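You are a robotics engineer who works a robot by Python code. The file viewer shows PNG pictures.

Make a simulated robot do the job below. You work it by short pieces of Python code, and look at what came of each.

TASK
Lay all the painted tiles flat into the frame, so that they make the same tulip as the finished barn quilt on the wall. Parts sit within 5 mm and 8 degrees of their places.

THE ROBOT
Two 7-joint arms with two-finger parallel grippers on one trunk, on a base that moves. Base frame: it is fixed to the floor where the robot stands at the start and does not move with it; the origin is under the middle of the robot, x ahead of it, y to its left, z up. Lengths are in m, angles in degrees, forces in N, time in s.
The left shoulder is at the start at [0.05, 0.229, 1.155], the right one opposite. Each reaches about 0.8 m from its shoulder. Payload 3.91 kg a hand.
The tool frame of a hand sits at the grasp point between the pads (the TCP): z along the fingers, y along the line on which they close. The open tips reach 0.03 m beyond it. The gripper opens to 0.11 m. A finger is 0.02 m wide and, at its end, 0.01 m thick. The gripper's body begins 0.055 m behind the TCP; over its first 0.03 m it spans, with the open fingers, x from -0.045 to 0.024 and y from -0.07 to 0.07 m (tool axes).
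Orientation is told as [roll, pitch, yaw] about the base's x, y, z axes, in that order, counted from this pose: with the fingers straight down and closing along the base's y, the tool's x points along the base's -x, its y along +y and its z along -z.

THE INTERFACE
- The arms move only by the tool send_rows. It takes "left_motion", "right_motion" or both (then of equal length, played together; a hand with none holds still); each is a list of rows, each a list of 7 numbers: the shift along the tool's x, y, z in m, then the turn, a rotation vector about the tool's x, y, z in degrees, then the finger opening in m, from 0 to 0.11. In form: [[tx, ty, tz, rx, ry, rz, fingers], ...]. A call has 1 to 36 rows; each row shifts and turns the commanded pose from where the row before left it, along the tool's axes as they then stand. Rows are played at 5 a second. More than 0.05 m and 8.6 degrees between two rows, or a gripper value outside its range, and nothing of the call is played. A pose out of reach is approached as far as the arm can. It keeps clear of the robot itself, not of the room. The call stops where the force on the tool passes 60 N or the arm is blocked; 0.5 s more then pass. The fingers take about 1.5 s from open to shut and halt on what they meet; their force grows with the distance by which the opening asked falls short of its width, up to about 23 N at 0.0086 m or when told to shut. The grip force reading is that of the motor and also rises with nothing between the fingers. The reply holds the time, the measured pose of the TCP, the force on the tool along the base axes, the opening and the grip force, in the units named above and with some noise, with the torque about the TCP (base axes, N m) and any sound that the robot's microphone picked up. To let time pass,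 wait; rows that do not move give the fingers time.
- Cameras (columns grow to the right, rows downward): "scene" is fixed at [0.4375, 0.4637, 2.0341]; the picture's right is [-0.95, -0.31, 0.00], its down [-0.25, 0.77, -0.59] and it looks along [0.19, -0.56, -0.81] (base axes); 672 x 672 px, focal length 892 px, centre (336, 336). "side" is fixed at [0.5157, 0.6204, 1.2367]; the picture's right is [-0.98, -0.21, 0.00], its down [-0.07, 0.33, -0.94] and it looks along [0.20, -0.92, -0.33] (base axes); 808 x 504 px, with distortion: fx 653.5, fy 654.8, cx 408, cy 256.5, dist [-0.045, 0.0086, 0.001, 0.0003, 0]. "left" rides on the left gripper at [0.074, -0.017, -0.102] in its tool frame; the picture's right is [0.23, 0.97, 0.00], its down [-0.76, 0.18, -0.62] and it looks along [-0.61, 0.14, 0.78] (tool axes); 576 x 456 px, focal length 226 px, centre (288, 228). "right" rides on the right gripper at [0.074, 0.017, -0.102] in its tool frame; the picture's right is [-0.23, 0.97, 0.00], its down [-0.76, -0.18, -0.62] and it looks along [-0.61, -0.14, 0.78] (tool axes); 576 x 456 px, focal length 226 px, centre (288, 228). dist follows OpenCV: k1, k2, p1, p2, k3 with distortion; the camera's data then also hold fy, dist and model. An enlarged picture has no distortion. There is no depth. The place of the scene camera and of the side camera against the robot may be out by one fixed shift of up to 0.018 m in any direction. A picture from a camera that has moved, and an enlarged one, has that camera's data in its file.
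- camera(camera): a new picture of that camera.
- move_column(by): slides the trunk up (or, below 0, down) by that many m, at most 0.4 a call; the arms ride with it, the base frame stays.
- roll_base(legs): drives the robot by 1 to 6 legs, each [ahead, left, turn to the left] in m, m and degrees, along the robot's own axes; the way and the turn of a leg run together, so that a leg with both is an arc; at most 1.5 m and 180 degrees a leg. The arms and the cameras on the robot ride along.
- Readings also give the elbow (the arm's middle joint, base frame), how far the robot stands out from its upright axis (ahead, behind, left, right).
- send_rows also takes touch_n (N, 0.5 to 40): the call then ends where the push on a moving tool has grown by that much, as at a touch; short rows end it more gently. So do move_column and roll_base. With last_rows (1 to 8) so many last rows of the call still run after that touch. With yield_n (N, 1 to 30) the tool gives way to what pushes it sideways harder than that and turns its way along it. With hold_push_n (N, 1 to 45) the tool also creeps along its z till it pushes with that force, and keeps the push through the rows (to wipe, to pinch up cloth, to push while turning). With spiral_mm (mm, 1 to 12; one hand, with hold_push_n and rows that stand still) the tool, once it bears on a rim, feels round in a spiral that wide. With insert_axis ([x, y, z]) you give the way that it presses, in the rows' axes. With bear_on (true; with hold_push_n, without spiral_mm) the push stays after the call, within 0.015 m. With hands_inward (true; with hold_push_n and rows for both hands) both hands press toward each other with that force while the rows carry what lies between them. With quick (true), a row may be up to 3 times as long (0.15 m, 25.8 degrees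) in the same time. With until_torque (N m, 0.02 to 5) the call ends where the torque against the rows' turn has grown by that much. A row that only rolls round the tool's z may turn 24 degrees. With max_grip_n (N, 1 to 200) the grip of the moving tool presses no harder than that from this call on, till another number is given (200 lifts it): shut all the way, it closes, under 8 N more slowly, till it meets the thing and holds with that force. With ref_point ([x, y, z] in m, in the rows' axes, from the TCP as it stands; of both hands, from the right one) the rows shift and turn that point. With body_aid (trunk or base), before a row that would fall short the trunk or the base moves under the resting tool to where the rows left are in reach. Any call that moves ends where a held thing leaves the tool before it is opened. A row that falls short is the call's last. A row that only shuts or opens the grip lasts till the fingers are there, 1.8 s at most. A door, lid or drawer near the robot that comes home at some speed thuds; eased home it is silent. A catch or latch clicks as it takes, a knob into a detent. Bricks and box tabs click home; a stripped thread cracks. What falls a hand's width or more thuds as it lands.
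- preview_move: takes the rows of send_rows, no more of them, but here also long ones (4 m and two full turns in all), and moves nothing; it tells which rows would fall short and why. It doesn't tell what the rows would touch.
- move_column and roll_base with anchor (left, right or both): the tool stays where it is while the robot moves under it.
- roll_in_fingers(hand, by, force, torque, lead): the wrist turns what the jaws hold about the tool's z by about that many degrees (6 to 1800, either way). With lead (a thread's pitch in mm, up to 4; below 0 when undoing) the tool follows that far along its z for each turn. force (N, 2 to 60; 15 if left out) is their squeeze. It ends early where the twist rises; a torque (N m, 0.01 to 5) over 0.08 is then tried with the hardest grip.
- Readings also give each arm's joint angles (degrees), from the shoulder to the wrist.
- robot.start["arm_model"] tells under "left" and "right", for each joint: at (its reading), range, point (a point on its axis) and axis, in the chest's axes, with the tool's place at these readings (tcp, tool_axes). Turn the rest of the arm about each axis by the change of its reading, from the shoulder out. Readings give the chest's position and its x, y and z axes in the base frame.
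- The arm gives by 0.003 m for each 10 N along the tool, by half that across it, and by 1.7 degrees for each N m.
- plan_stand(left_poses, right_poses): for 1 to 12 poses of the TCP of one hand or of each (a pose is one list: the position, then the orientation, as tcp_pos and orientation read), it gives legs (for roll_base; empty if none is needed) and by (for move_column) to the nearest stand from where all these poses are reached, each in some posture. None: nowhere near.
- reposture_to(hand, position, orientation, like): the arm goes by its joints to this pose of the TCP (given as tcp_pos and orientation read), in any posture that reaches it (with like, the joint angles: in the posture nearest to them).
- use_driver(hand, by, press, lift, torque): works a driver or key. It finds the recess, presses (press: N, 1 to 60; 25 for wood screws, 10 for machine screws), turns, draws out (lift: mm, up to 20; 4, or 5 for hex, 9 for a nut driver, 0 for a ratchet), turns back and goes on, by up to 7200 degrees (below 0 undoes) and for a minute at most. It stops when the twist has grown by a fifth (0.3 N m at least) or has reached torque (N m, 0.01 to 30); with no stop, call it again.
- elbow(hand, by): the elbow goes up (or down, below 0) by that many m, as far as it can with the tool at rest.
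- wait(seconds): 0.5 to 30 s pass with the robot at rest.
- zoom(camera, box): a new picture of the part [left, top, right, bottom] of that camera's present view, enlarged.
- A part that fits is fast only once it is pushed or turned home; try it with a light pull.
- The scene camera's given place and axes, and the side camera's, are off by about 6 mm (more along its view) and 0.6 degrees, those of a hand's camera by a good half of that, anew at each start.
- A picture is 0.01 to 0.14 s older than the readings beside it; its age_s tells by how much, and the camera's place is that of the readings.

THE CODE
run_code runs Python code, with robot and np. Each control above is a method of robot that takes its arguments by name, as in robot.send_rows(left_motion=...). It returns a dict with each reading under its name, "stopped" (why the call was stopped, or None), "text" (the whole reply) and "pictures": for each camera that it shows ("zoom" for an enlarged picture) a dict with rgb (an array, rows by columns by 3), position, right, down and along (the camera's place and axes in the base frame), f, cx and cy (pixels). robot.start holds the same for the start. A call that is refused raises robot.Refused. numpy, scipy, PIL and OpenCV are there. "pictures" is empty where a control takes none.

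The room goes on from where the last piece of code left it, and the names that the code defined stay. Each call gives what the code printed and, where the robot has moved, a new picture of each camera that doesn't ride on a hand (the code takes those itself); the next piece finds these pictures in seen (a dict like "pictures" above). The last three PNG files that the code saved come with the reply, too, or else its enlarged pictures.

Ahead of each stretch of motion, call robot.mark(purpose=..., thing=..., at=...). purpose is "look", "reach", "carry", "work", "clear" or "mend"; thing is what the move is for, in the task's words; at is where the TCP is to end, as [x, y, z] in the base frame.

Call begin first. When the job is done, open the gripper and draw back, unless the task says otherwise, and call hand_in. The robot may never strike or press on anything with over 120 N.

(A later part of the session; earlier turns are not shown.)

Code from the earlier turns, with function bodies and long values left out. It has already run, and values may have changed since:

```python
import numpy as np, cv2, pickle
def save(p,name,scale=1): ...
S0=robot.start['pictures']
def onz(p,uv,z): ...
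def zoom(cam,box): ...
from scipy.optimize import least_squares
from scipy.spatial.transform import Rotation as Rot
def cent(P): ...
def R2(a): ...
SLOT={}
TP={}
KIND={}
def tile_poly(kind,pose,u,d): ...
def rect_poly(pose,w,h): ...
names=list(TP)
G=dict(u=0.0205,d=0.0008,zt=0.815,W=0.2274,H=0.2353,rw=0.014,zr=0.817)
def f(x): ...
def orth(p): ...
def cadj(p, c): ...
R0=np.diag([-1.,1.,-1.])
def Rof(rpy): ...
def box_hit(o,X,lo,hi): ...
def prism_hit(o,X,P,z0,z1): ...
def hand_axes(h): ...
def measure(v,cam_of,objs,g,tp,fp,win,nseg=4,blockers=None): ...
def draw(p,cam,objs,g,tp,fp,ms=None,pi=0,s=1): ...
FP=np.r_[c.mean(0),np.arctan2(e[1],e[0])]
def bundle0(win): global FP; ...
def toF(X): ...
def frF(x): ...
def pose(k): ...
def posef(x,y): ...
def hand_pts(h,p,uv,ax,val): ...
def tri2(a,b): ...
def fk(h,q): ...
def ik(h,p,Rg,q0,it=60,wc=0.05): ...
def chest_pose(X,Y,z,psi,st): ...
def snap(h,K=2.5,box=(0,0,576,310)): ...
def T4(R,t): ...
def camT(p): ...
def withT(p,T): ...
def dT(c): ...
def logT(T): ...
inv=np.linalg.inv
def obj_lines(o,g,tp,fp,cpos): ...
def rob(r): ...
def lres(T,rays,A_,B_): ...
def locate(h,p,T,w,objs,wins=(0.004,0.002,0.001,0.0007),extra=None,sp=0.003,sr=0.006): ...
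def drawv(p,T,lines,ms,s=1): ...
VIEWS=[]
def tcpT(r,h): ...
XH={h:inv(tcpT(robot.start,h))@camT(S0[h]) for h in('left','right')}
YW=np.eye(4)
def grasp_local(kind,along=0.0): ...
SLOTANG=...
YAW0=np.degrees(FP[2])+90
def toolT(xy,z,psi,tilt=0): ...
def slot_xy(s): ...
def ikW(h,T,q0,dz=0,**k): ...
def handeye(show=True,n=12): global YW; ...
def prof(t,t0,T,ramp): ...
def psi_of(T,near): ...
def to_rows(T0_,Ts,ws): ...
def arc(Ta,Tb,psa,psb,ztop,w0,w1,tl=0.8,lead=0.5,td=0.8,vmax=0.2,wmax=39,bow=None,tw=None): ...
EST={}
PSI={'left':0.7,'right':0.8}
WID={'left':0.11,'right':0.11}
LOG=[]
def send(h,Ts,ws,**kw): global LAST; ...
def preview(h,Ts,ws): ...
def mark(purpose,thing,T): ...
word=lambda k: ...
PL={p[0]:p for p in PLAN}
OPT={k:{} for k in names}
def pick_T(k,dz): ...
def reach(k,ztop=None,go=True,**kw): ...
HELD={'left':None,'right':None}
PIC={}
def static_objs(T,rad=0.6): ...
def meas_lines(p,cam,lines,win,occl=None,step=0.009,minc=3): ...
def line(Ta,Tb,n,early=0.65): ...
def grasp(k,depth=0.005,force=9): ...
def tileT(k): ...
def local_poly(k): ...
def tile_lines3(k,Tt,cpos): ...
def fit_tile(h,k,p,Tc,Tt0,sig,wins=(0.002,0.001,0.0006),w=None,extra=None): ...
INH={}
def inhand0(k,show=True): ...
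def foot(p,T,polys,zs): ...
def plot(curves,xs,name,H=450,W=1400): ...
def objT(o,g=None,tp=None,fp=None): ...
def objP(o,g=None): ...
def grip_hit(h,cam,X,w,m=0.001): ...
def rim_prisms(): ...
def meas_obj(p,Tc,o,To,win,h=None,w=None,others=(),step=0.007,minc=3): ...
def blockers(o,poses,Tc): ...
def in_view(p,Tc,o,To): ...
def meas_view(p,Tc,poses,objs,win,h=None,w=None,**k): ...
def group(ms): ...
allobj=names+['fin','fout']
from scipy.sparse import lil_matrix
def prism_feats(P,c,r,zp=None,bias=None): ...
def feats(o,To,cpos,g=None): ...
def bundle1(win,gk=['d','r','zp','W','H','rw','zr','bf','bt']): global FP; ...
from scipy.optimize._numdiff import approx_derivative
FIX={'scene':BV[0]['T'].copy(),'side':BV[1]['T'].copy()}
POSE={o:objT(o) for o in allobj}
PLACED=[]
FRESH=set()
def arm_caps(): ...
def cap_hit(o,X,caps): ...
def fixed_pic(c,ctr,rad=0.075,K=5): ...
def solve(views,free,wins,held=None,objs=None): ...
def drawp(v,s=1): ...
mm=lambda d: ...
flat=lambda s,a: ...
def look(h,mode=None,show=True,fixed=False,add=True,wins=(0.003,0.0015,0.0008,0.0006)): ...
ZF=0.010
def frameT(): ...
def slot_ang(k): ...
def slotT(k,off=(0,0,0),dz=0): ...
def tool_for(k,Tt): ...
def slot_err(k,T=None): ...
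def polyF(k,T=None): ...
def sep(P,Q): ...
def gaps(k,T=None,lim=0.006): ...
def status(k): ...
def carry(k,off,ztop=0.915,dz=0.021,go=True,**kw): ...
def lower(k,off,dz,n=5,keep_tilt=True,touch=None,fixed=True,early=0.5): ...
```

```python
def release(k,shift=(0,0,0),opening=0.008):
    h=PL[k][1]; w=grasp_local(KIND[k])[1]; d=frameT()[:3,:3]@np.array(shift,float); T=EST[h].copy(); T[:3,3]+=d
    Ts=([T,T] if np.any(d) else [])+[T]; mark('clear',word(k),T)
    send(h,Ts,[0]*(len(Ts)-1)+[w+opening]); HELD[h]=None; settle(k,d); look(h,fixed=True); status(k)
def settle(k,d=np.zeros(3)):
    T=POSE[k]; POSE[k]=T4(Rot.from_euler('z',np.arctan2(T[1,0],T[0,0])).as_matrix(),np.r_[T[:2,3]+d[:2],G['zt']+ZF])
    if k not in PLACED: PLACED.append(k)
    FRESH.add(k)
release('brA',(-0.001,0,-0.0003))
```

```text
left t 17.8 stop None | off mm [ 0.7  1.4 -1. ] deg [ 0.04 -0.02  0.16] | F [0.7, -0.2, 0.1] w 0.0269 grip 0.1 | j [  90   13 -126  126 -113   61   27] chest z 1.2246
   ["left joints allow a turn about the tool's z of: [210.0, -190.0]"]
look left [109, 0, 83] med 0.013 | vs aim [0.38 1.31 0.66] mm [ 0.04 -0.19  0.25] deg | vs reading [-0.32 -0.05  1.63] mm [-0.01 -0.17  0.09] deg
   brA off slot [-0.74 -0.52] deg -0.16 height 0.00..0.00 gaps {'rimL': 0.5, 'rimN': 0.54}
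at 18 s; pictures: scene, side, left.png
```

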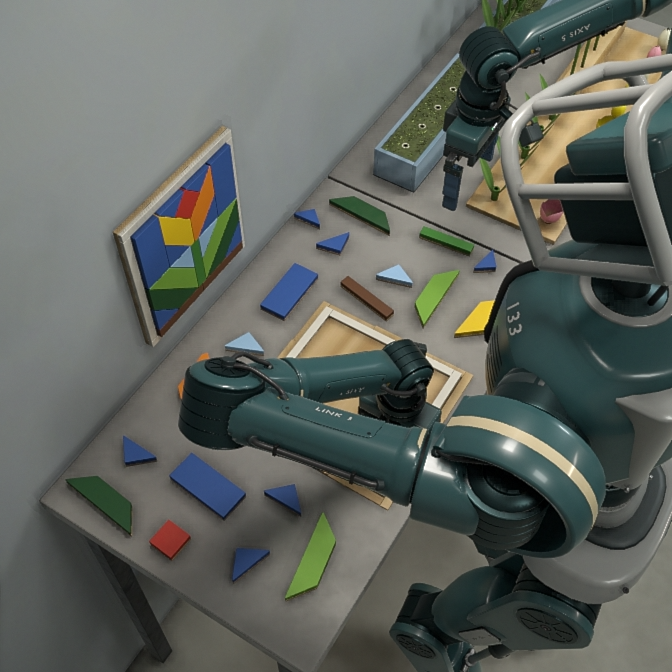

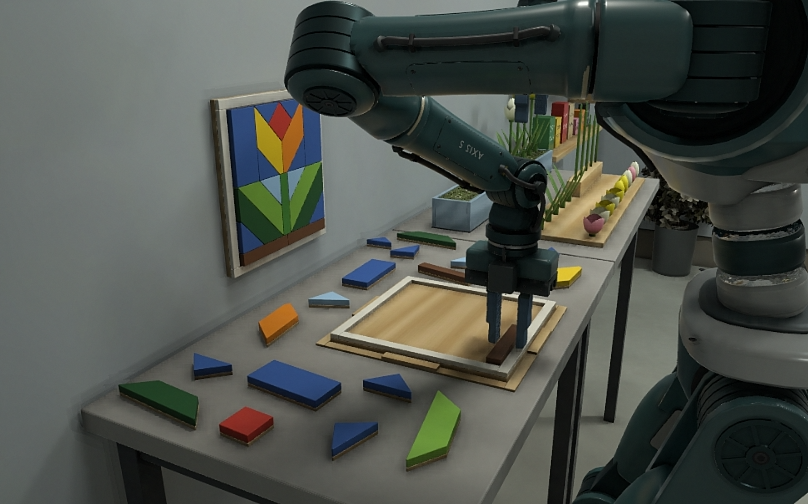

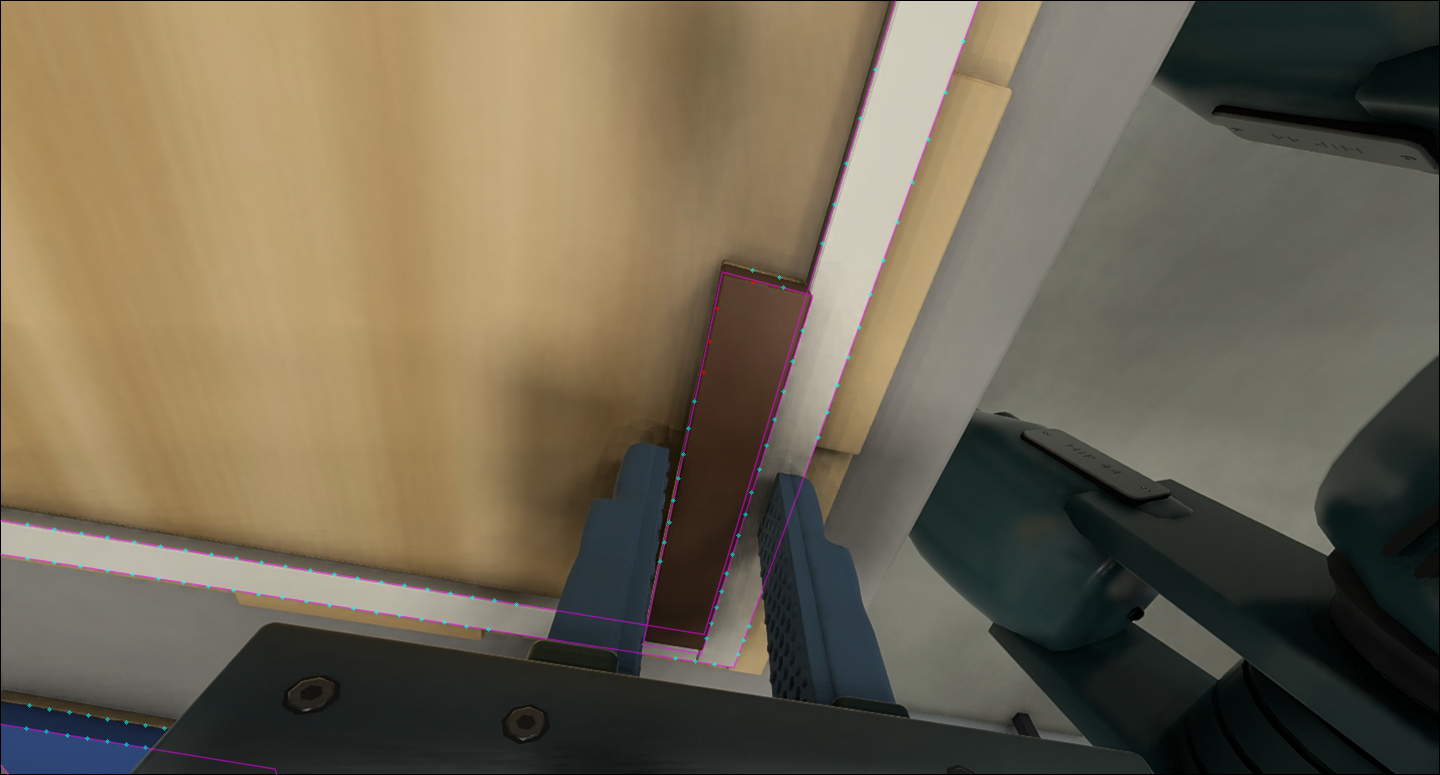

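```python
LAST=robot.wait(seconds=0.5); print(LAST['t'],LAST['left_joint angles'],LAST['left_ft_force'],LAST['chest position']); look('left',show=False); status('brA')
print(LOG[-1]['r']['left_joint angles'],LOG[-1]['r']['chest position'])
z=zoom('side',[450,310,585,394]); save(z,'a.png',2)
z=zoom('left',[270,80,366,156]); save(z,'b.png',2)
```

```text
18.3 [89.9, 13.3, -126.5, 125.5, -113.3, 61.0, 27.4] [0.5, 0.4, -0.8] [0.3019, -0.187, 1.2246]
look left [109] med 0.017 | vs aim [ 0.59 -0.26 -0.71] mm [-0.03  0.12 -0.01] deg | vs reading [ 0.27 -0.31  0.82] mm [-0.04 -0.05 -0.02] deg
  shifted brA [-0.51 -0.09 -0.  ] mm [ 0.  0. -0.] deg
   brA off slot [-0.23 -0.44] deg -0.16 height 0.00..0.00 gaps {'rimL': 1.02, 'rimN': 0.62}
[89.9, 13.3, -126.5, 125.5, -113.3, 61.0, 27.4] [0.3019, -0.187, 1.2246]
at 18 s; pictures: scene, side, a.png, b.png
```

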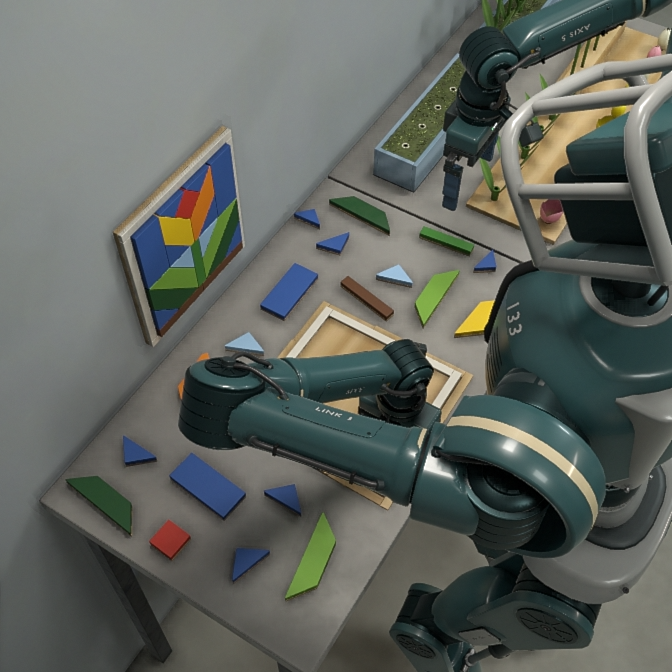

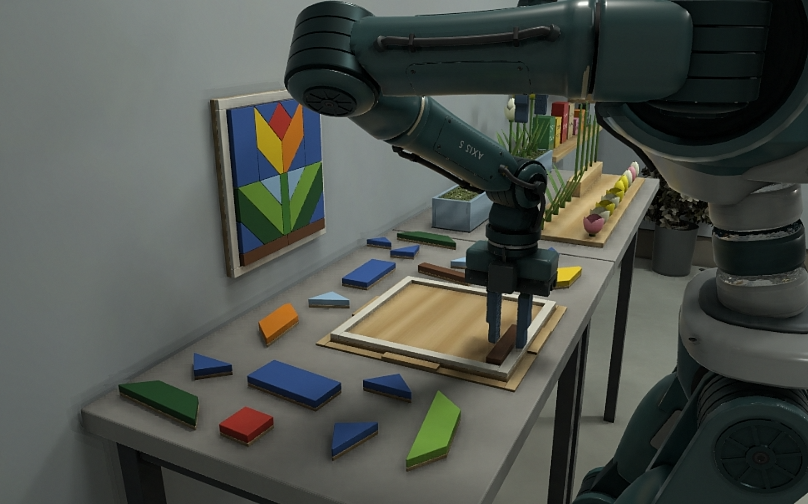

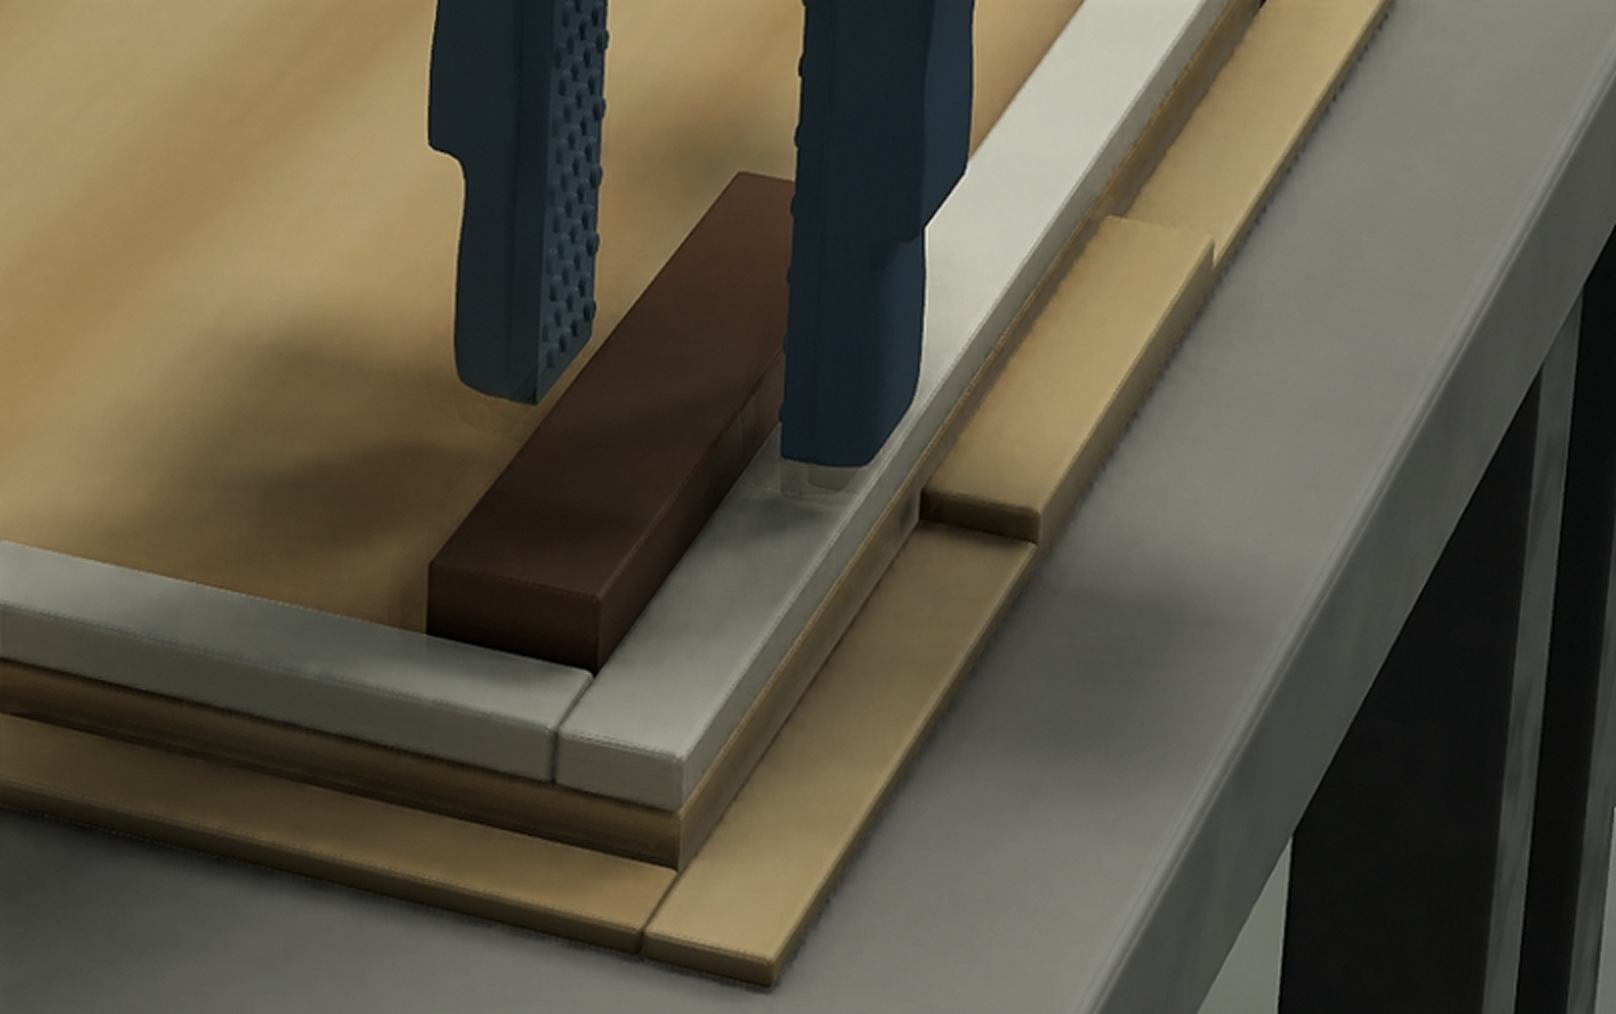

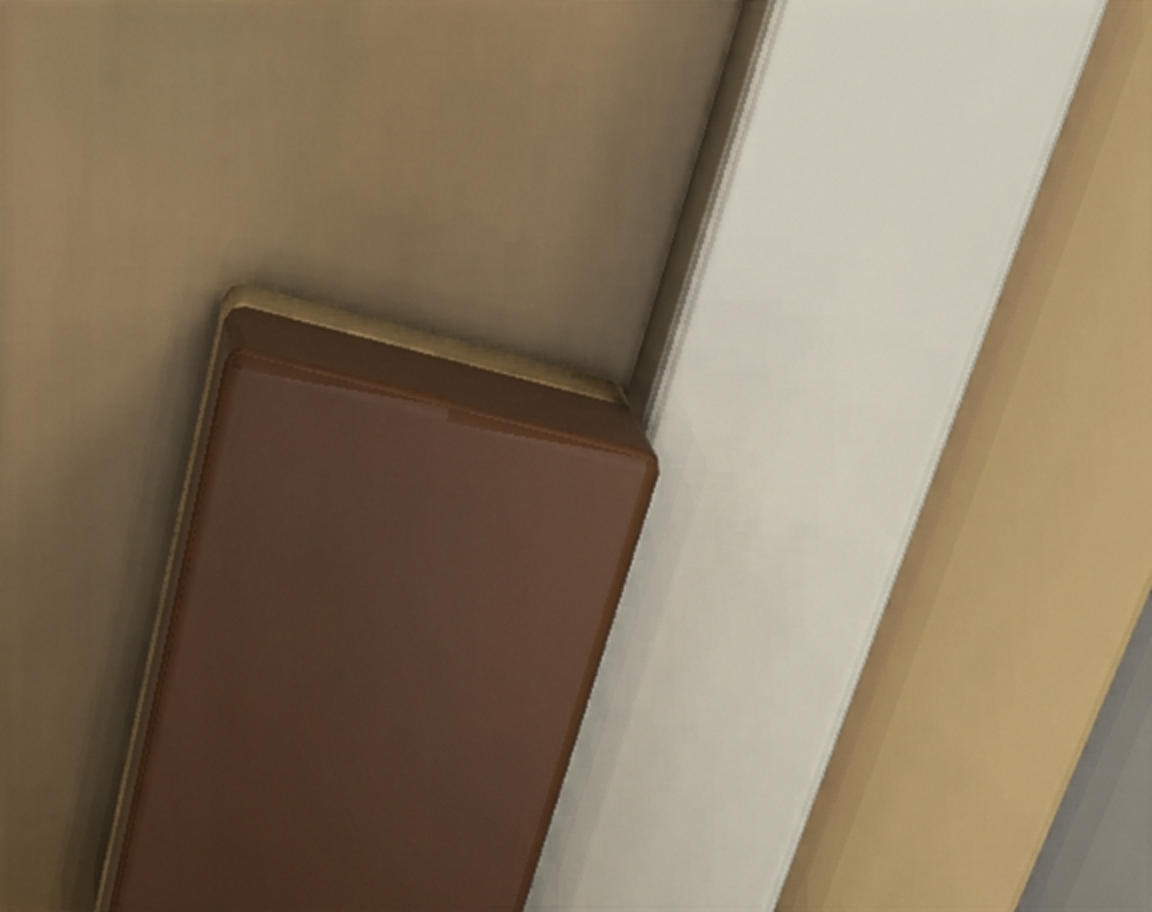

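```python
def fkT(h,r):
    x,R,_,_=fk(h,r[h+'_joint angles']); return YW@T4(np.array(r['chest axes']).T,r['chest position'])@T4(R,x)
prev=None
for l,v in zip(LOG,VIEWS[6:]):
    F=fkT('left',l['r']); Tn=v['Tv']@inv(XH['left']); print('fk->vision',mm(logT(inv(F)@Tn)),'| fk->reading',mm(logT(inv(F)@YW@tcpT(l['r'],'left'))), '| cam data',mm(logT(inv(F)@YW@v['Tr']@inv(inv(tcpT(robot.start,'left'))@camT(S0['left'])))))
    if prev is not None: print('    step fk',mm(logT(inv(prev)@F)))
    prev=F
v=PIC['left']; views=[v]+[dict(p=fixed_pic('side',POSE['brA'][:3,3],K=6),T=FIX['side'].copy(),h=None,w=None,s=1.0,sig=np.array([5e-5]*3+[5e-5]*3))]
keep=POSE['brA'].copy()
mv,sd=solve(views,{'brA':np.array([0.001,0.001,0.001,1e-4,1e-4,0.01])},(0.0015,0.001,0.0006)); print(mm(mv['brA']),sd['brA']*1000); status('brA'); print(mm(logT(inv(EST['left'])@v['T']@inv(XH['left']))))
save(drawp(views[1],2),'a.png')
```

```text
fk->vision [-0.99  1.19 -0.23] mm [0.03 0.08 0.02] deg | fk->reading [-0.44 -0.4  -0.08] mm [ 0.02 -0.21  0.06] deg | cam data [2.49 0.09 1.09] mm [0.14 0.03 0.07] deg
fk->vision [-0.08  0.72 -0.1 ] mm [ 0.06 -0.05 -0.05] deg | fk->reading [-0.01  1.05  0.28] mm [0.07 0.   0.  ] deg | cam data [ 1.7   0.13 -0.33] mm [-0.07  0.08  0.1 ] deg
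    step fk [ 1.47 -3.13 28.86] mm [-0.65  0.09  0.16] deg
fk->vision [-0.08 -0.5  -0.64] mm [ 0.06 -0.08 -0.17] deg | fk->reading [-0.08  0.65  0.8 ] mm [ 0.05  0.02 -0.21] deg | cam data [ 1.11 -0.91  0.35] mm [ 0.    0.13 -0.06] deg
    step fk [-164.18  197.07  -29.75] mm [-0.39 -0.38 68.31] deg
fk->vision [-0.13  0.27 -0.26] mm [ 0.14 -0.05 -0.07] deg | fk->reading [1.1  0.76 0.98] mm [-0.03  0.02  0.03] deg | cam data [ 1.31 -1.29  1.25] mm [ 0.05  0.09 -0.02] deg
    step fk [ 1.21  1.07 19.64] mm [ 0.38 -0.2  -0.15] deg
fk->vision [0.09 0.15 0.38] mm [ 0.11 -0.07 -0.38] deg | fk->reading [-0.64  0.18  0.11] mm [ 0.15 -0.09 -0.12] deg | cam data [ 1.44 -0.03 -0.09] mm [0.02 0.01 0.01] deg
    step fk [-0.81  0.68  0.06] mm [0.02 0.01 0.56] deg
fk->vision [-0.66  0.88  1.51] mm [ 0.08 -0.23 -0.06] deg | fk->reading [-0.34  0.94 -0.12] mm [ 0.09 -0.06 -0.15] deg | cam data [ 0.84 -0.48  1.83] mm [0.03 0.16 0.08] deg
    step fk [ 0.14  0.58 -0.16] mm [ 0.07 -0.03 -0.07] deg
[-0.2   0.12 -0.82] mm [-0.    0.    0.04] deg [0.10177109 0.0304826  0.06738066 0.09999784 0.09981467 0.67438239]
   brA off slot [-0.03 -0.56] deg -0.12 height -0.82..-0.82 gaps {'rimL': 1.22, 'rimN': 0.53}
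[ 0.38 -0.15 -0.47] mm [-0.02  0.07 -0.03] deg
at 18 s; pictures: a.png
```

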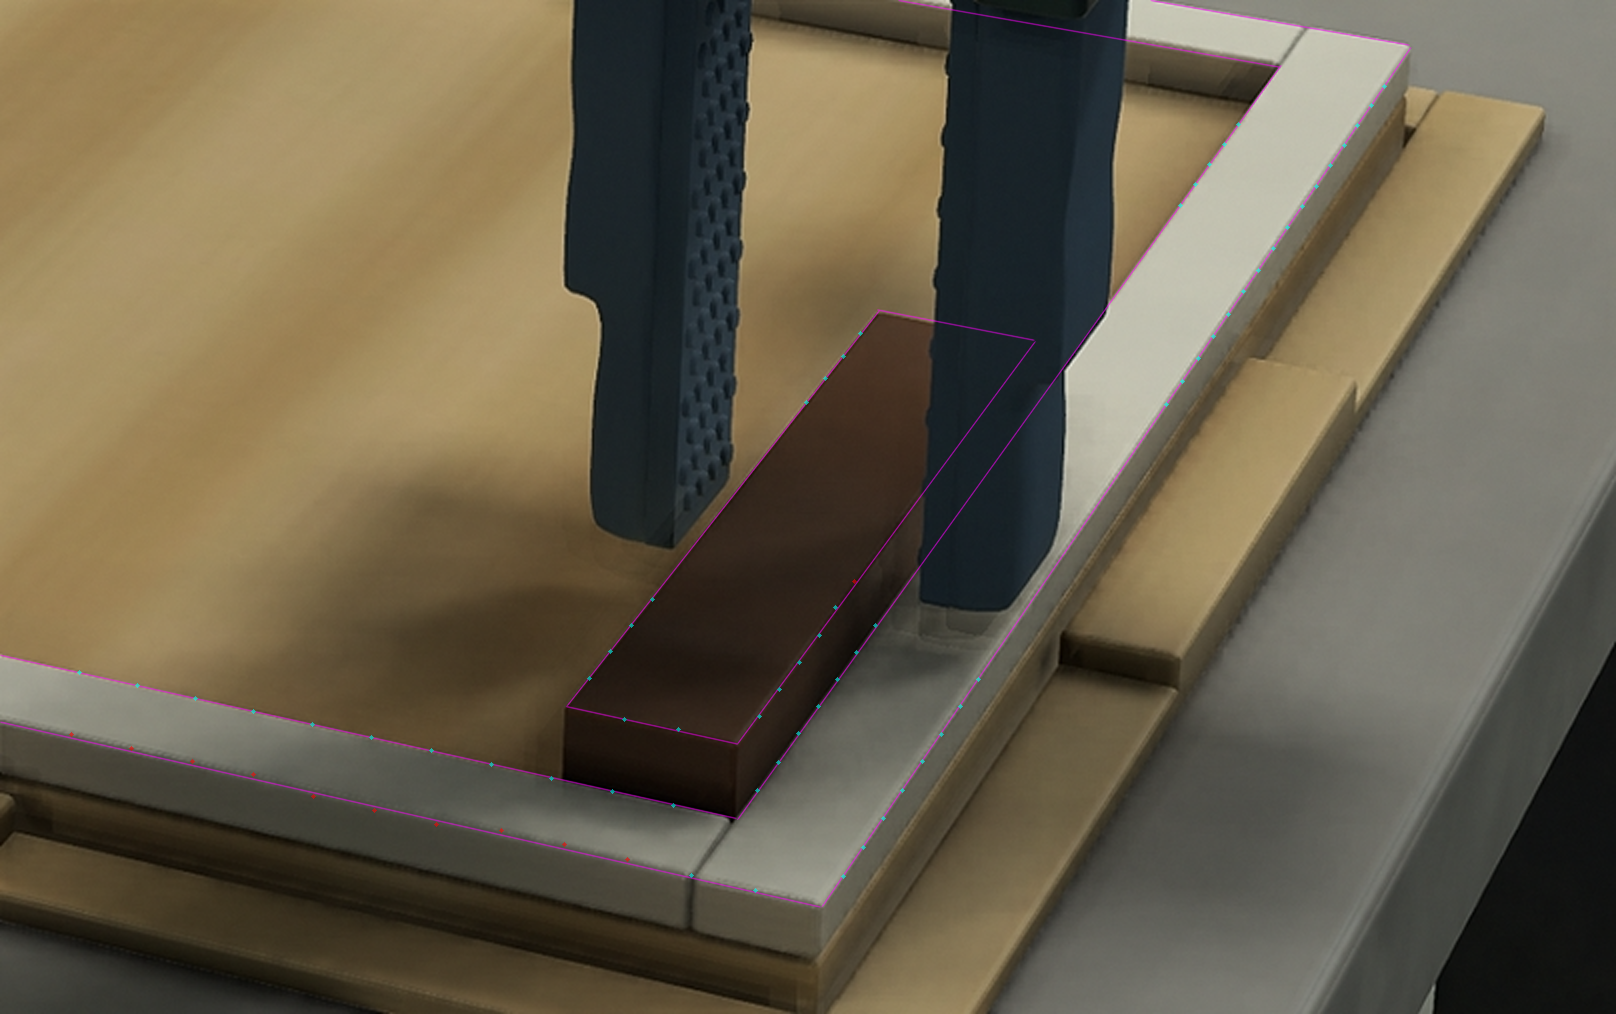

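```python
ZF=0.0091; POSE['brA'][2,3]=G['zt']+ZF
FKO={'left':dT(np.array([-0.0002,0.0004,-0.0001,0.0014,-0.0005,-0.001])),'right':np.eye(4)}; FKN={'left':5,'right':0}
def look(h,mode=None,show=True,fixed=False,add=True,wins=(0.003,0.0015,0.0008,0.0006)):
    p=snap(h); Tt=tcpT(LAST,h); F=fkT(h,LAST); k=HELD[h]
    a=logT(inv(F@FKO[h])@YW@Tt); Tp=F@FKO[h]@dT(a*(0.25 if FKN[h]>2 else 0.8)); T0_=Tp@XH[h]
    sig=np.array([0.0006]*3+[0.002]*3)*(1 if FKN[h]>2 else 2.5)
    v=dict(p=p,T=T0_.copy(),h=h,w=LAST[h+'_width'],s=0.9,sig=sig*3); views=[v]
    still=[o for o in allobj if o not in HELD.values() and np.linalg.norm(POSE[o][:2,3]-T0_[:2,3])<0.45]
    if k and mode!='table': POSE[k]=T0_@INH[k]
    solve(views,{},wins[:2],objs=[o for o in still if o not in FRESH]); v['sig']=sig; v['T0']=T0_
    free={o:flat(0.0012,0.02) if o in FRESH else flat(0.0002,0.002) for o in PLACED}; free['fin']=flat(0.0001,0.0005); held=None
    if k and mode=='table': free[k]=np.array([0.002,0.002,0.0001,0.002,0.002,0.05])
    elif k: POSE[k]=v['T']@INH[k]; free[k]=np.array([0.0003,0.0003,0.00015,0.004,0.004,0.005]); held=(k,INH[k])
    if fixed:
        for c in('scene','side'): views.append(dict(p=fixed_pic(c,Tp[:3,3]+Tp[:3,2]*0.03,K=4),T=FIX[c].copy(),h=None,w=None,s=1.3,sig=np.array([3e-5]*3+[3e-5]*3)))
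    mv,sd=solve(views,free,(0.003,)+wins[1:] if mode=='table' or FRESH else wins[1:],held,still+([k] if k else []))
    Tn=v['T']@inv(XH[h]); print('look',h,[len(u['ms']) for u in views],'med %.3f'%(1000*np.median([abs(m['e']) for m in v['ms']])),'| vs aim',mm(logT(inv(EST[h])@Tn)),'| vs joints',mm(logT(inv(F)@Tn)))
    FKN[h]+=1; FKO[h]=FKO[h]@dT(logT(inv(F@FKO[h])@Tn)*max(0.4,1/FKN[h]))
    if k:
        new=inv(v['T'])@POSE[k]; print('  held',k,sum(m['o']==k for m in v['ms']),'moved' if mode=='table' else 'slip',mm(mv[k] if mode=='table' else logT(inv(INH[k])@new)),'centre in tool',((inv(Tn)@POSE[k])[:3,3]*1000).round(2),'sd',(sd[k][:3]*1000).round(2)); INH[k]=new
    for o in free:
        if o!=k and (np.linalg.norm(mv[o][:2])>0.0003 or abs(mv[o][5])>0.006): print('  shifted',o,mm(mv[o]))
        if o in FRESH and sd[o][:2].max()<0.0002 and sd[o][5]<0.004: FRESH.discard(o)
    if add: VIEWS.append(dict(h=h,Tr=camT(p),Tv=v['T'],Tt=Tt,wt=1,F=F,r={a:b for a,b in LAST.items() if a!='pictures'}))
    EST[h]=Tn; PIC[h]=v; PIC['views']=views
    if show: save(drawp(v),h+'.png')
    return v
import inspect
def solve(views,free,wins,held=None,objs=None):
    P0={o:POSE[o].copy() for o in free}; V0_=[v.get('T0',v['T']).copy() for v in views]; fo=list(free); caps=arm_caps(); nv=len(views)
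    for win in wins:
        for v in views:
            ms=meas_view(v['p'],v['T'],POSE,objs or allobj,win,v['h'],v['w'],step=v.get('step',0.007 if v['h'] else 0.01))
            if not v['h'] and not v.get('nocaps'): ms=[m for m in ms if not cap_hit(v['T'][:3,3],onz(withT(v['p'],v['T']),m['uv'],POSE[m['o']][2,3])[0],caps)]
            v['ms']=ms; v['g']=group(ms)
        s0=max(0.0001,win/8); idx=lambda o:fo.index('fin' if o=='fout' else o) if ('fin' if o=='fout' else o) in fo else None
        def f(x,raw=False):
            x=x.reshape(-1,6); Tv=[v['T']@dT(c) for v,c in zip(views,x)]; To={o:POSE[o]@dT(c) for o,c in zip(fo,x[nv:])}; r=[]
            if 'fin' in To: To['fout']=To['fin']
            for v,T in zip(views,Tv):
                for o,q in v['g'].items():
                    e=lres(inv(To.get(o,POSE[o]))@T,q['rays'],q['A'],q['B']); r.append(e/(q['sg']*v['s']*s0))
                    if raw:
                        for j,ei in zip(q['ix'],e): v['ms'][j]['e']=ei
            pr=[logT(inv(T0_@inv(XH[v['h']]))@T@inv(XH[v['h']]) if v['h'] else inv(T0_)@T)/v['sig'] for v,T,T0_ in zip(views,Tv,V0_)]
            pr+=[logT(inv(Tv[0]@held[1] if held and o==held[0] else P0[o])@To[o])/free[o] for o in fo]
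            return np.r_[rob(np.concatenate(r)),np.concatenate(pr)]
        x0=np.zeros(6*(nv+len(fo))); n=len(f(x0)); S=lil_matrix((n,len(x0)),dtype=int); j=0
        for vi,v in enumerate(views):
            for o,q in v['g'].items():
                m=len(q['ix']); S[j:j+m,vi*6:vi*6+6]=1
                if idx(o) is not None: S[j:j+m,(nv+idx(o))*6:(nv+idx(o))*6+6]=1
                j+=m
        for b in range(nv+len(fo)):
            S[j:j+6,b*6:b*6+6]=1
            if b>=nv and held and fo[b-nv]==held[0]: S[j:j+6,:6]=1
            j+=6
        r=least_squares(f,x0,jac=lambda x:approx_derivative(f,x,method='2-point',abs_step=1e-7,sparsity=S).toarray(),x_scale=0.001,max_nfev=12)
        f(r.x,True); x=r.x.reshape(-1,6)
        for v,c in zip(views,x): v['T']=v['T']@dT(c)
        for o,c in zip(fo,x[nv:]): POSE[o]=POSE[o]@dT(c)
        POSE['fout']=POSE['fin']
    sd=np.sqrt(np.diag(np.linalg.pinv(r.jac.T@r.jac))).reshape(-1,6)
    return {o:logT(inv(P0[o])@POSE[o]) for o in fo},dict(zip(fo,sd[nv:]))
def arc(Ta,Tb,psa,psb,ztop,w0,w1,tl=0.8,lead=0.45,td=1.0,vmax=0.2,wmax=40,bow=None,tw=None,tail=0.3):
    pa,pb=Ta[:3,3],Tb[:3,3]; up=max(ztop-pa[2],0); dn=pb[2]-(pa[2]+up)
    if up<0.004: lead=0
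    tl=max(tl,up/0.12+0.3); td=max(td,abs(dn)/0.15+0.5)
    Tt=max(np.linalg.norm((pb-pa)[:2])/vmax,abs(psb-psa)/wmax,0.4)+0.5
    tend=max(lead+Tt+tail,lead+td); n=int(np.ceil(tend/0.2-1e-6)); tend=n*0.2; Tt=tend-lead-tail
    Ra=Rof([0,0,YAW0+psa]).T@Ta[:3,:3]; Rb=Rof([0,0,YAW0+psb]).T@Tb[:3,:3]; dr=Rot.from_matrix(Ra.T@Rb).as_rotvec()
    Ts=[];ws=[]
    for i in range(1,n+1):
        t=i*0.2; s=prof(t,lead,Tt,0.5); p=pa+(pb-pa)*s; p[2]=pa[2]+up*prof(t,0,tl,tl/2)+dn*prof(t,tend-td,td,0.5)
        if bow is not None: p[:2]+=R2(FP[2])@np.array(bow)*np.sin(np.pi*s)
        Ts.append(T4(Rof([0,0,YAW0+psa+(psb-psa)*s])@Ra@Rot.from_rotvec(dr*s).as_matrix(),p)); ws.append(w0+(w1-w0)*prof(t,lead if tw is None else tw,min(1.4,Tt),0.3))
    return Ts,ws
def reach(k,ztop=0.92,go=True,**kw):
    h=PL[k][1]; T,ps,w=pick_T(k,0.018); Ts,ws=arc(EST[h],T,PSI[h],ps,ztop,WID[h],w+OPT[k].get('open',0.016),**kw)
    pv=preview(h,Ts,ws); print('reach',k,len(Ts),pv)
    if go and pv.startswith('every row'): mark('reach',word(k),pick_T(k,-0.005)[0]); send(h,Ts,ws); PSI[h]=ps; look(h); return True
look('left',fixed=True,add=False,show=False); status('brA')
reach('tA')
```

```text
look left [110, 5, 84] med 0.018 | vs aim [ 0.34 -0.13 -0.4 ] mm [-0.01  0.06 -0.  ] deg | vs joints [0.27 0.49 0.4 ] mm [ 0.04 -0.05 -0.08] deg
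   brA off slot [-0.1  -0.58] deg -0.14 height 0.01..0.01 gaps {'rimL': 1.15, 'rimN': 0.5}
reach tA 18 every row is in reach
left t 22.4 stop None | off mm [1.7 2.8 2.8] deg [-0.    0.3   0.22] | F [-1.2, -0.1, -0.5] w 0.0497 grip 0.0 | j [  85   29 -115   56  -77   65 -158] chest z 1.2254
   ["left joints allow a turn about the tool's z of: [10.0, -330.0]"]
look left [133] med 0.063 | vs aim [1.15 2.06 2.15] mm [-0.    0.17 -0.02] deg | vs joints [-1.98  0.26 -1.09] mm [ 0.05 -0.21 -0.15] deg
at 22 s; pictures: scene, side, left.png
```

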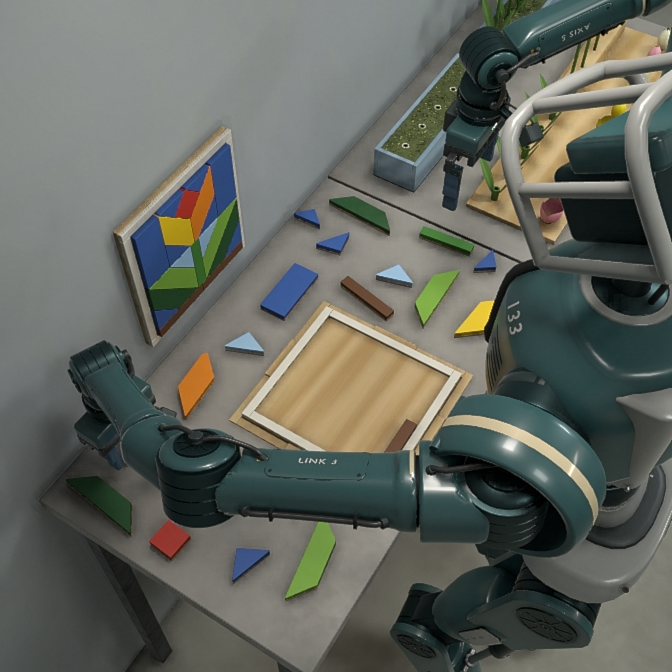

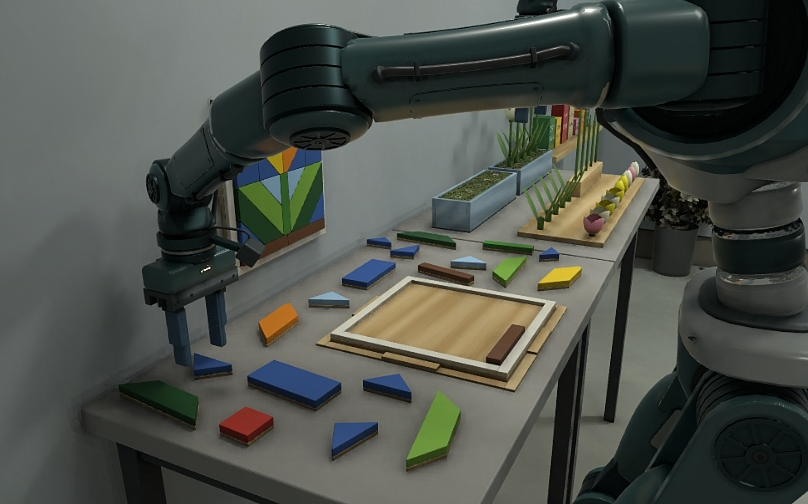

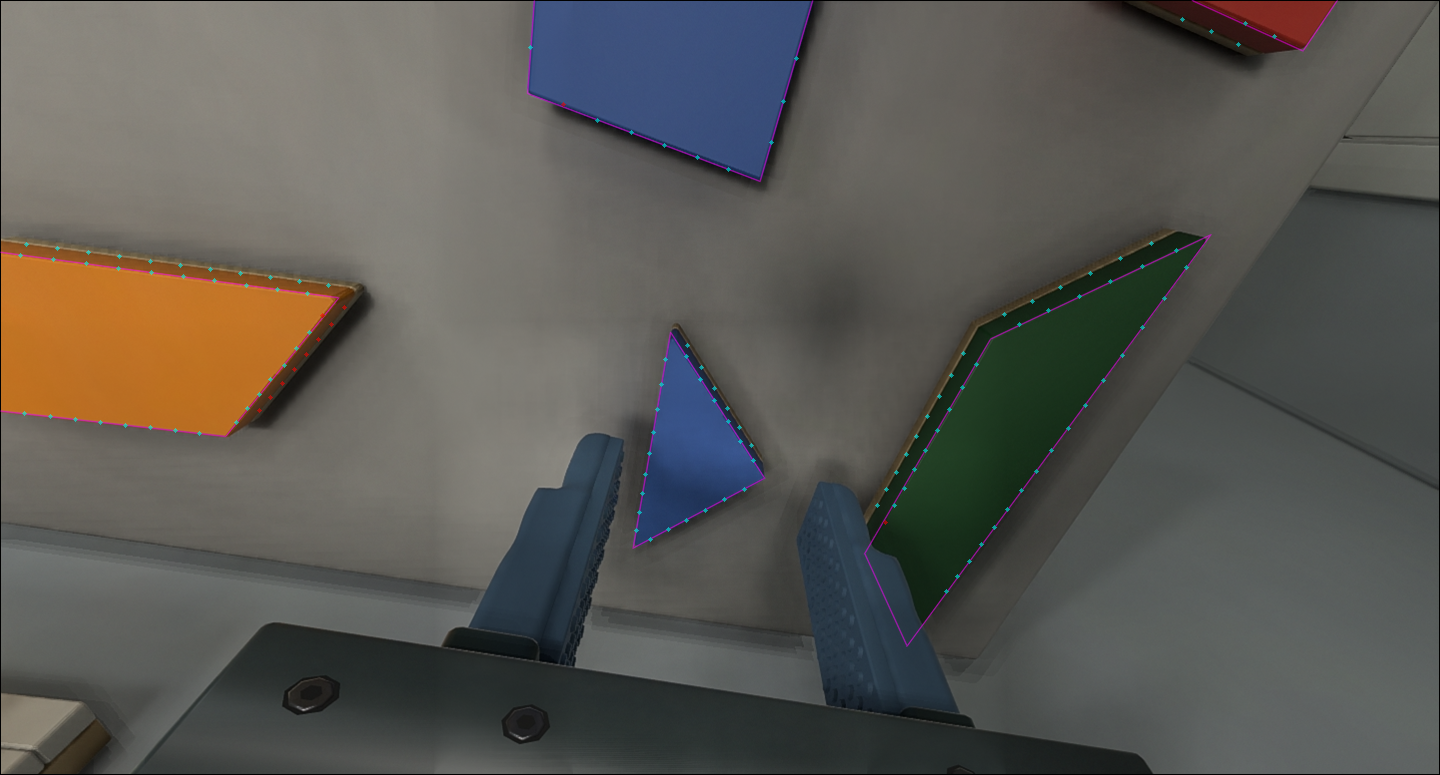

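```python
PL['brB']=('brB','right','brownR',-12.5,-90)
CH=T4(np.array(LAST['chest axes']).T,LAST['chest position'])
T,ps,w=pick_T('brB',0.06); q0=np.array(LAST['right_joint angles'])
for seed in ([90,35,-120,100,-90,62,-110],[80,40,-100,100,-100,75,-110]):
    q,e,pt=ikW('right',T,seed,wc=0.0); print(q.round(1),e)
    for s in np.linspace(0,1,9):
        x,R,ax,pt=fk('right',q0+(q-q0)*s); M=YW@CH@T4(R,x); el=(YW@CH@np.r_[pt[3],1])[:3]; wr=(YW@CH@np.r_[pt[5],1])[:3]
        print(' ',round(s,2),'tcp',toF(M[:3,3])[0].round(3),M[2,3].round(3),'lean',np.degrees(np.arccos(-M[2,2])).round(0),'wrist',toF(wr)[0].round(2),wr[2].round(2),'elbow',toF(el)[0].round(2),el[2].round(2))
```

```text
[  96.8   41.  -119.6  104.8  -91.4   64.4 -104.1] 2.6920073672236086e-17
  0.0 tcp [ 0.263 -0.036] 1.13 lean 0.0 wrist [ 0.26 -0.04] 1.32 elbow [ 0.48 -0.23] 1.39
  0.12 tcp [ 0.312 -0.022] 1.119 lean 8.0 wrist [ 0.33 -0.03] 1.31 elbow [ 0.51 -0.27] 1.35
  0.25 tcp [ 0.335 -0.012] 1.089 lean 16.0 wrist [ 0.38 -0.03] 1.27 elbow [ 0.53 -0.29] 1.3
  0.38 tcp [0.326 0.   ] 1.05 lean 23.0 wrist [ 0.4  -0.02] 1.22 elbow [ 0.54 -0.29] 1.24
  0.5 tcp [0.289 0.017] 1.011 lean 28.0 wrist [0.38 0.  ] 1.18 elbow [ 0.53 -0.25] 1.2
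  0.62 tcp [0.237 0.032] 0.979 lean 29.0 wrist [0.33 0.03] 1.15 elbow [ 0.51 -0.2 ] 1.17
  0.75 tcp [0.19  0.043] 0.955 lean 25.0 wrist [0.27 0.06] 1.13 elbow [ 0.49 -0.15] 1.17
  0.88 tcp [0.167 0.056] 0.936 lean 15.0 wrist [0.21 0.07] 1.12 elbow [ 0.45 -0.09] 1.2
code40:9: RuntimeWarning: invalid value encountered in arccos
  print(' ',round(s,2),'tcp',toF(M[:3,3])[0].round(3),M[2,3].round(3),'lean',np.degrees(np.arccos(-M[2,2])).round(0),'wrist',toF(wr)[0].round(2),wr[2].round(2),'elbow',toF(el)[0].round(2),el[2].round(2))
  1.0 tcp [0.181 0.083] 0.929 lean nan wrist [0.18 0.08] 1.12 elbow [ 0.41 -0.06] 1.25
[  81.6   45.   -99.7  104.8 -100.    76.5 -105.4] 5.757036935306833e-16
  0.0 tcp [ 0.263 -0.036] 1.13 lean 0.0 wrist [ 0.26 -0.04] 1.32 elbow [ 0.48 -0.23] 1.39
  0.12 tcp [ 0.313 -0.021] 1.121 lean 6.0 wrist [ 0.33 -0.03] 1.31 elbow [ 0.51 -0.27] 1.36
  0.25 tcp [ 0.343 -0.013] 1.094 lean 12.0 wrist [ 0.38 -0.03] 1.28 elbow [ 0.53 -0.29] 1.3
  0.38 tcp [ 0.347 -0.002] 1.056 lean 17.0 wrist [ 0.4  -0.02] 1.24 elbow [ 0.54 -0.29] 1.25
  0.5 tcp [0.324 0.012] 1.015 lean 20.0 wrist [0.39 0.  ] 1.19 elbow [ 0.53 -0.26] 1.2
  0.62 tcp [0.283 0.029] 0.981 lean 22.0 wrist [0.35 0.03] 1.16 elbow [ 0.52 -0.22] 1.17
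  0.75 tcp [0.236 0.045] 0.955 lean 19.0 wrist [0.3  0.05] 1.13 elbow [ 0.5  -0.17] 1.15
  0.88 tcp [0.198 0.061] 0.937 lean 12.0 wrist [0.24 0.07] 1.12 elbow [ 0.47 -0.12] 1.16
  1.0 tcp [0.181 0.083] 0.929 lean nan wrist [0.18 0.08] 1.12 elbow [ 0.43 -0.07] 1.19
at 22 s; pictures: none, as the robot has not moved
```

```python
LASTLOOK={'left':EST['left'][:3,3].copy(),'right':np.zeros(3)}
def look(h,mode=None,show=True,fixed=False,add=True,wins=(0.003,0.0015,0.0008,0.0006)):
    p=snap(h); Tt=tcpT(LAST,h); F=fkT(h,LAST); k=HELD[h]; near=np.linalg.norm(F[:3,3]-LASTLOOK[h])<0.06
    Tp=F@FKO[h]; a=logT(inv(Tp)@YW@Tt); Tp=Tp@dT(a*(0.1 if near else 0.7)); T0_=Tp@XH[h]
    sig=np.array([0.0005]*3+[0.002]*3)*(1 if near else 2)
    v=dict(p=p,T=T0_.copy(),h=h,w=LAST[h+'_width'],s=0.9,sig=sig*3); views=[v]
    still=[o for o in allobj if o not in HELD.values() and np.linalg.norm(POSE[o][:2,3]-T0_[:2,3])<0.45]
    if k and mode!='table': POSE[k]=T0_@INH[k]
    solve(views,{},wins[:2],objs=[o for o in still if o not in FRESH]); v['sig']=sig; v['T0']=T0_
    free={o:flat(0.0012,0.02) if o in FRESH else flat(0.0002,0.002) for o in PLACED}; free['fin']=flat(0.0001,0.0005); held=None
    if k and mode=='table': free[k]=np.array([0.002,0.002,0.0001,0.002,0.002,0.05])
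    elif k: POSE[k]=v['T']@INH[k]; free[k]=np.array([0.0003,0.0003,0.00015,0.004,0.004,0.005]); held=(k,INH[k])
    if fixed:
        for c in('scene','side'): views.append(dict(p=fixed_pic(c,Tp[:3,3]+Tp[:3,2]*0.03,K=4),T=FIX[c].copy(),h=None,w=None,s=1.3,sig=np.array([3e-5]*3+[3e-5]*3)))
    mv,sd=solve(views,free,(0.003,)+wins[1:] if mode=='table' or FRESH else wins[1:],held,still+([k] if k else []))
    Tn=v['T']@inv(XH[h]); print('look',h,[len(u['ms']) for u in views],'med %.3f'%(1000*np.median([abs(m['e']) for m in v['ms']])),'| vs aim',mm(logT(inv(EST[h])@Tn)),'| vs joints',mm(logT(inv(F)@Tn)))
    FKO[h]=FKO[h]@dT(logT(inv(F@FKO[h])@Tn)*(0.6 if near else 1)); LASTLOOK[h]=F[:3,3].copy()
    if k:
        new=inv(v['T'])@POSE[k]; print('  held',k,sum(m['o']==k for m in v['ms']),'moved' if mode=='table' else 'slip',mm(mv[k] if mode=='table' else logT(inv(INH[k])@new)),'centre in tool',((inv(Tn)@POSE[k])[:3,3]*1000).round(2),'sd',(sd[k][:3]*1000).round(2)); INH[k]=new
    for o in free:
        if o!=k and (np.linalg.norm(mv[o][:2])>0.0003 or abs(mv[o][5])>0.006): print('  shifted',o,mm(mv[o]))
        if o in FRESH and sd[o][:2].max()<0.0002 and sd[o][5]<0.004: FRESH.discard(o)
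    if add: VIEWS.append(dict(h=h,Tr=camT(p),Tv=v['T'],Tt=Tt,wt=1,F=F,r={a:b for a,b in LAST.items() if a!='pictures'}))
    EST[h]=Tn; PIC[h]=v; PIC['views']=views
    if show: save(drawp(v),h+'.png')
    return v
FKO['left']=inv(fkT('left',LAST))@EST['left']
T,ps,w=pick_T('brB',0.045); B_=inv(YW)@T; rpy=Rot.from_matrix(B_[:3,:3]@R0.T).as_euler('xyz',degrees=True)
mark('reach',word('brB'),pick_T('brB',-0.005)[0])
LAST=robot.reposture_to(hand='right',position=[float(a) for a in B_[:3,3]],orientation=[float(a) for a in rpy],like=[95,41,-118,103,-92,64,-104]); print(LAST['text'])
EST['right']=T; PSI['right']=ps; look('right')
```

```text
t: 27.0
left_tcp_pos: [0.9307, -0.0623, 0.8801]
left_orientation: [0.0, 0.3, -16.0]
left_ft_force: [-0.2, 0.5, -0.1]
left_moment: [0.01, -0.02, 0.01]
left_width: 0.0497
left_finger_force: 0.1
left_joint angles: [85.5, 28.2, -116.6, 55.2, -76.0, 64.6, -158.1]
left_elbow: [0.7006, 0.0887, 1.1974]
right_tcp_pos: [0.6825, -0.4689, 0.9097]
right_orientation: [-0.2, -0.1, -26.1]
right_ft_force: [0.6, -0.4, 0.0]
right_moment: [0.03, -0.02, 0.01]
right_width: 0.1099
right_finger_force: 0.0
right_joint angles: [91.6, 41.7, -116.0, 104.0, -95.3, 65.7, -103.7]
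right_elbow: [0.4893, -0.6625, 1.2257]
trunk travel left (down, up): [-0.445, 0.058]
robot x, y, heading: [0.3008, -0.1829, -12.9]
stands out: [0.632, 0.295, 0.43, 0.493]
chest position: [0.3015, -0.187, 1.2262]
chest axes: [[0.9742, -0.2256, -0.0001], [0.2256, 0.9742, 0.0], [0.0001, 0.0, 1.0]]
look right [262] med 0.057 | vs aim [-0.43 -0.42  0.74] mm [ 0.08  0.07 -0.11] deg | vs joints [-0.53 -0.   -0.38] mm [-0.11  0.16 -0.05] deg
at 27 s; pictures: scene, side, right.png
```

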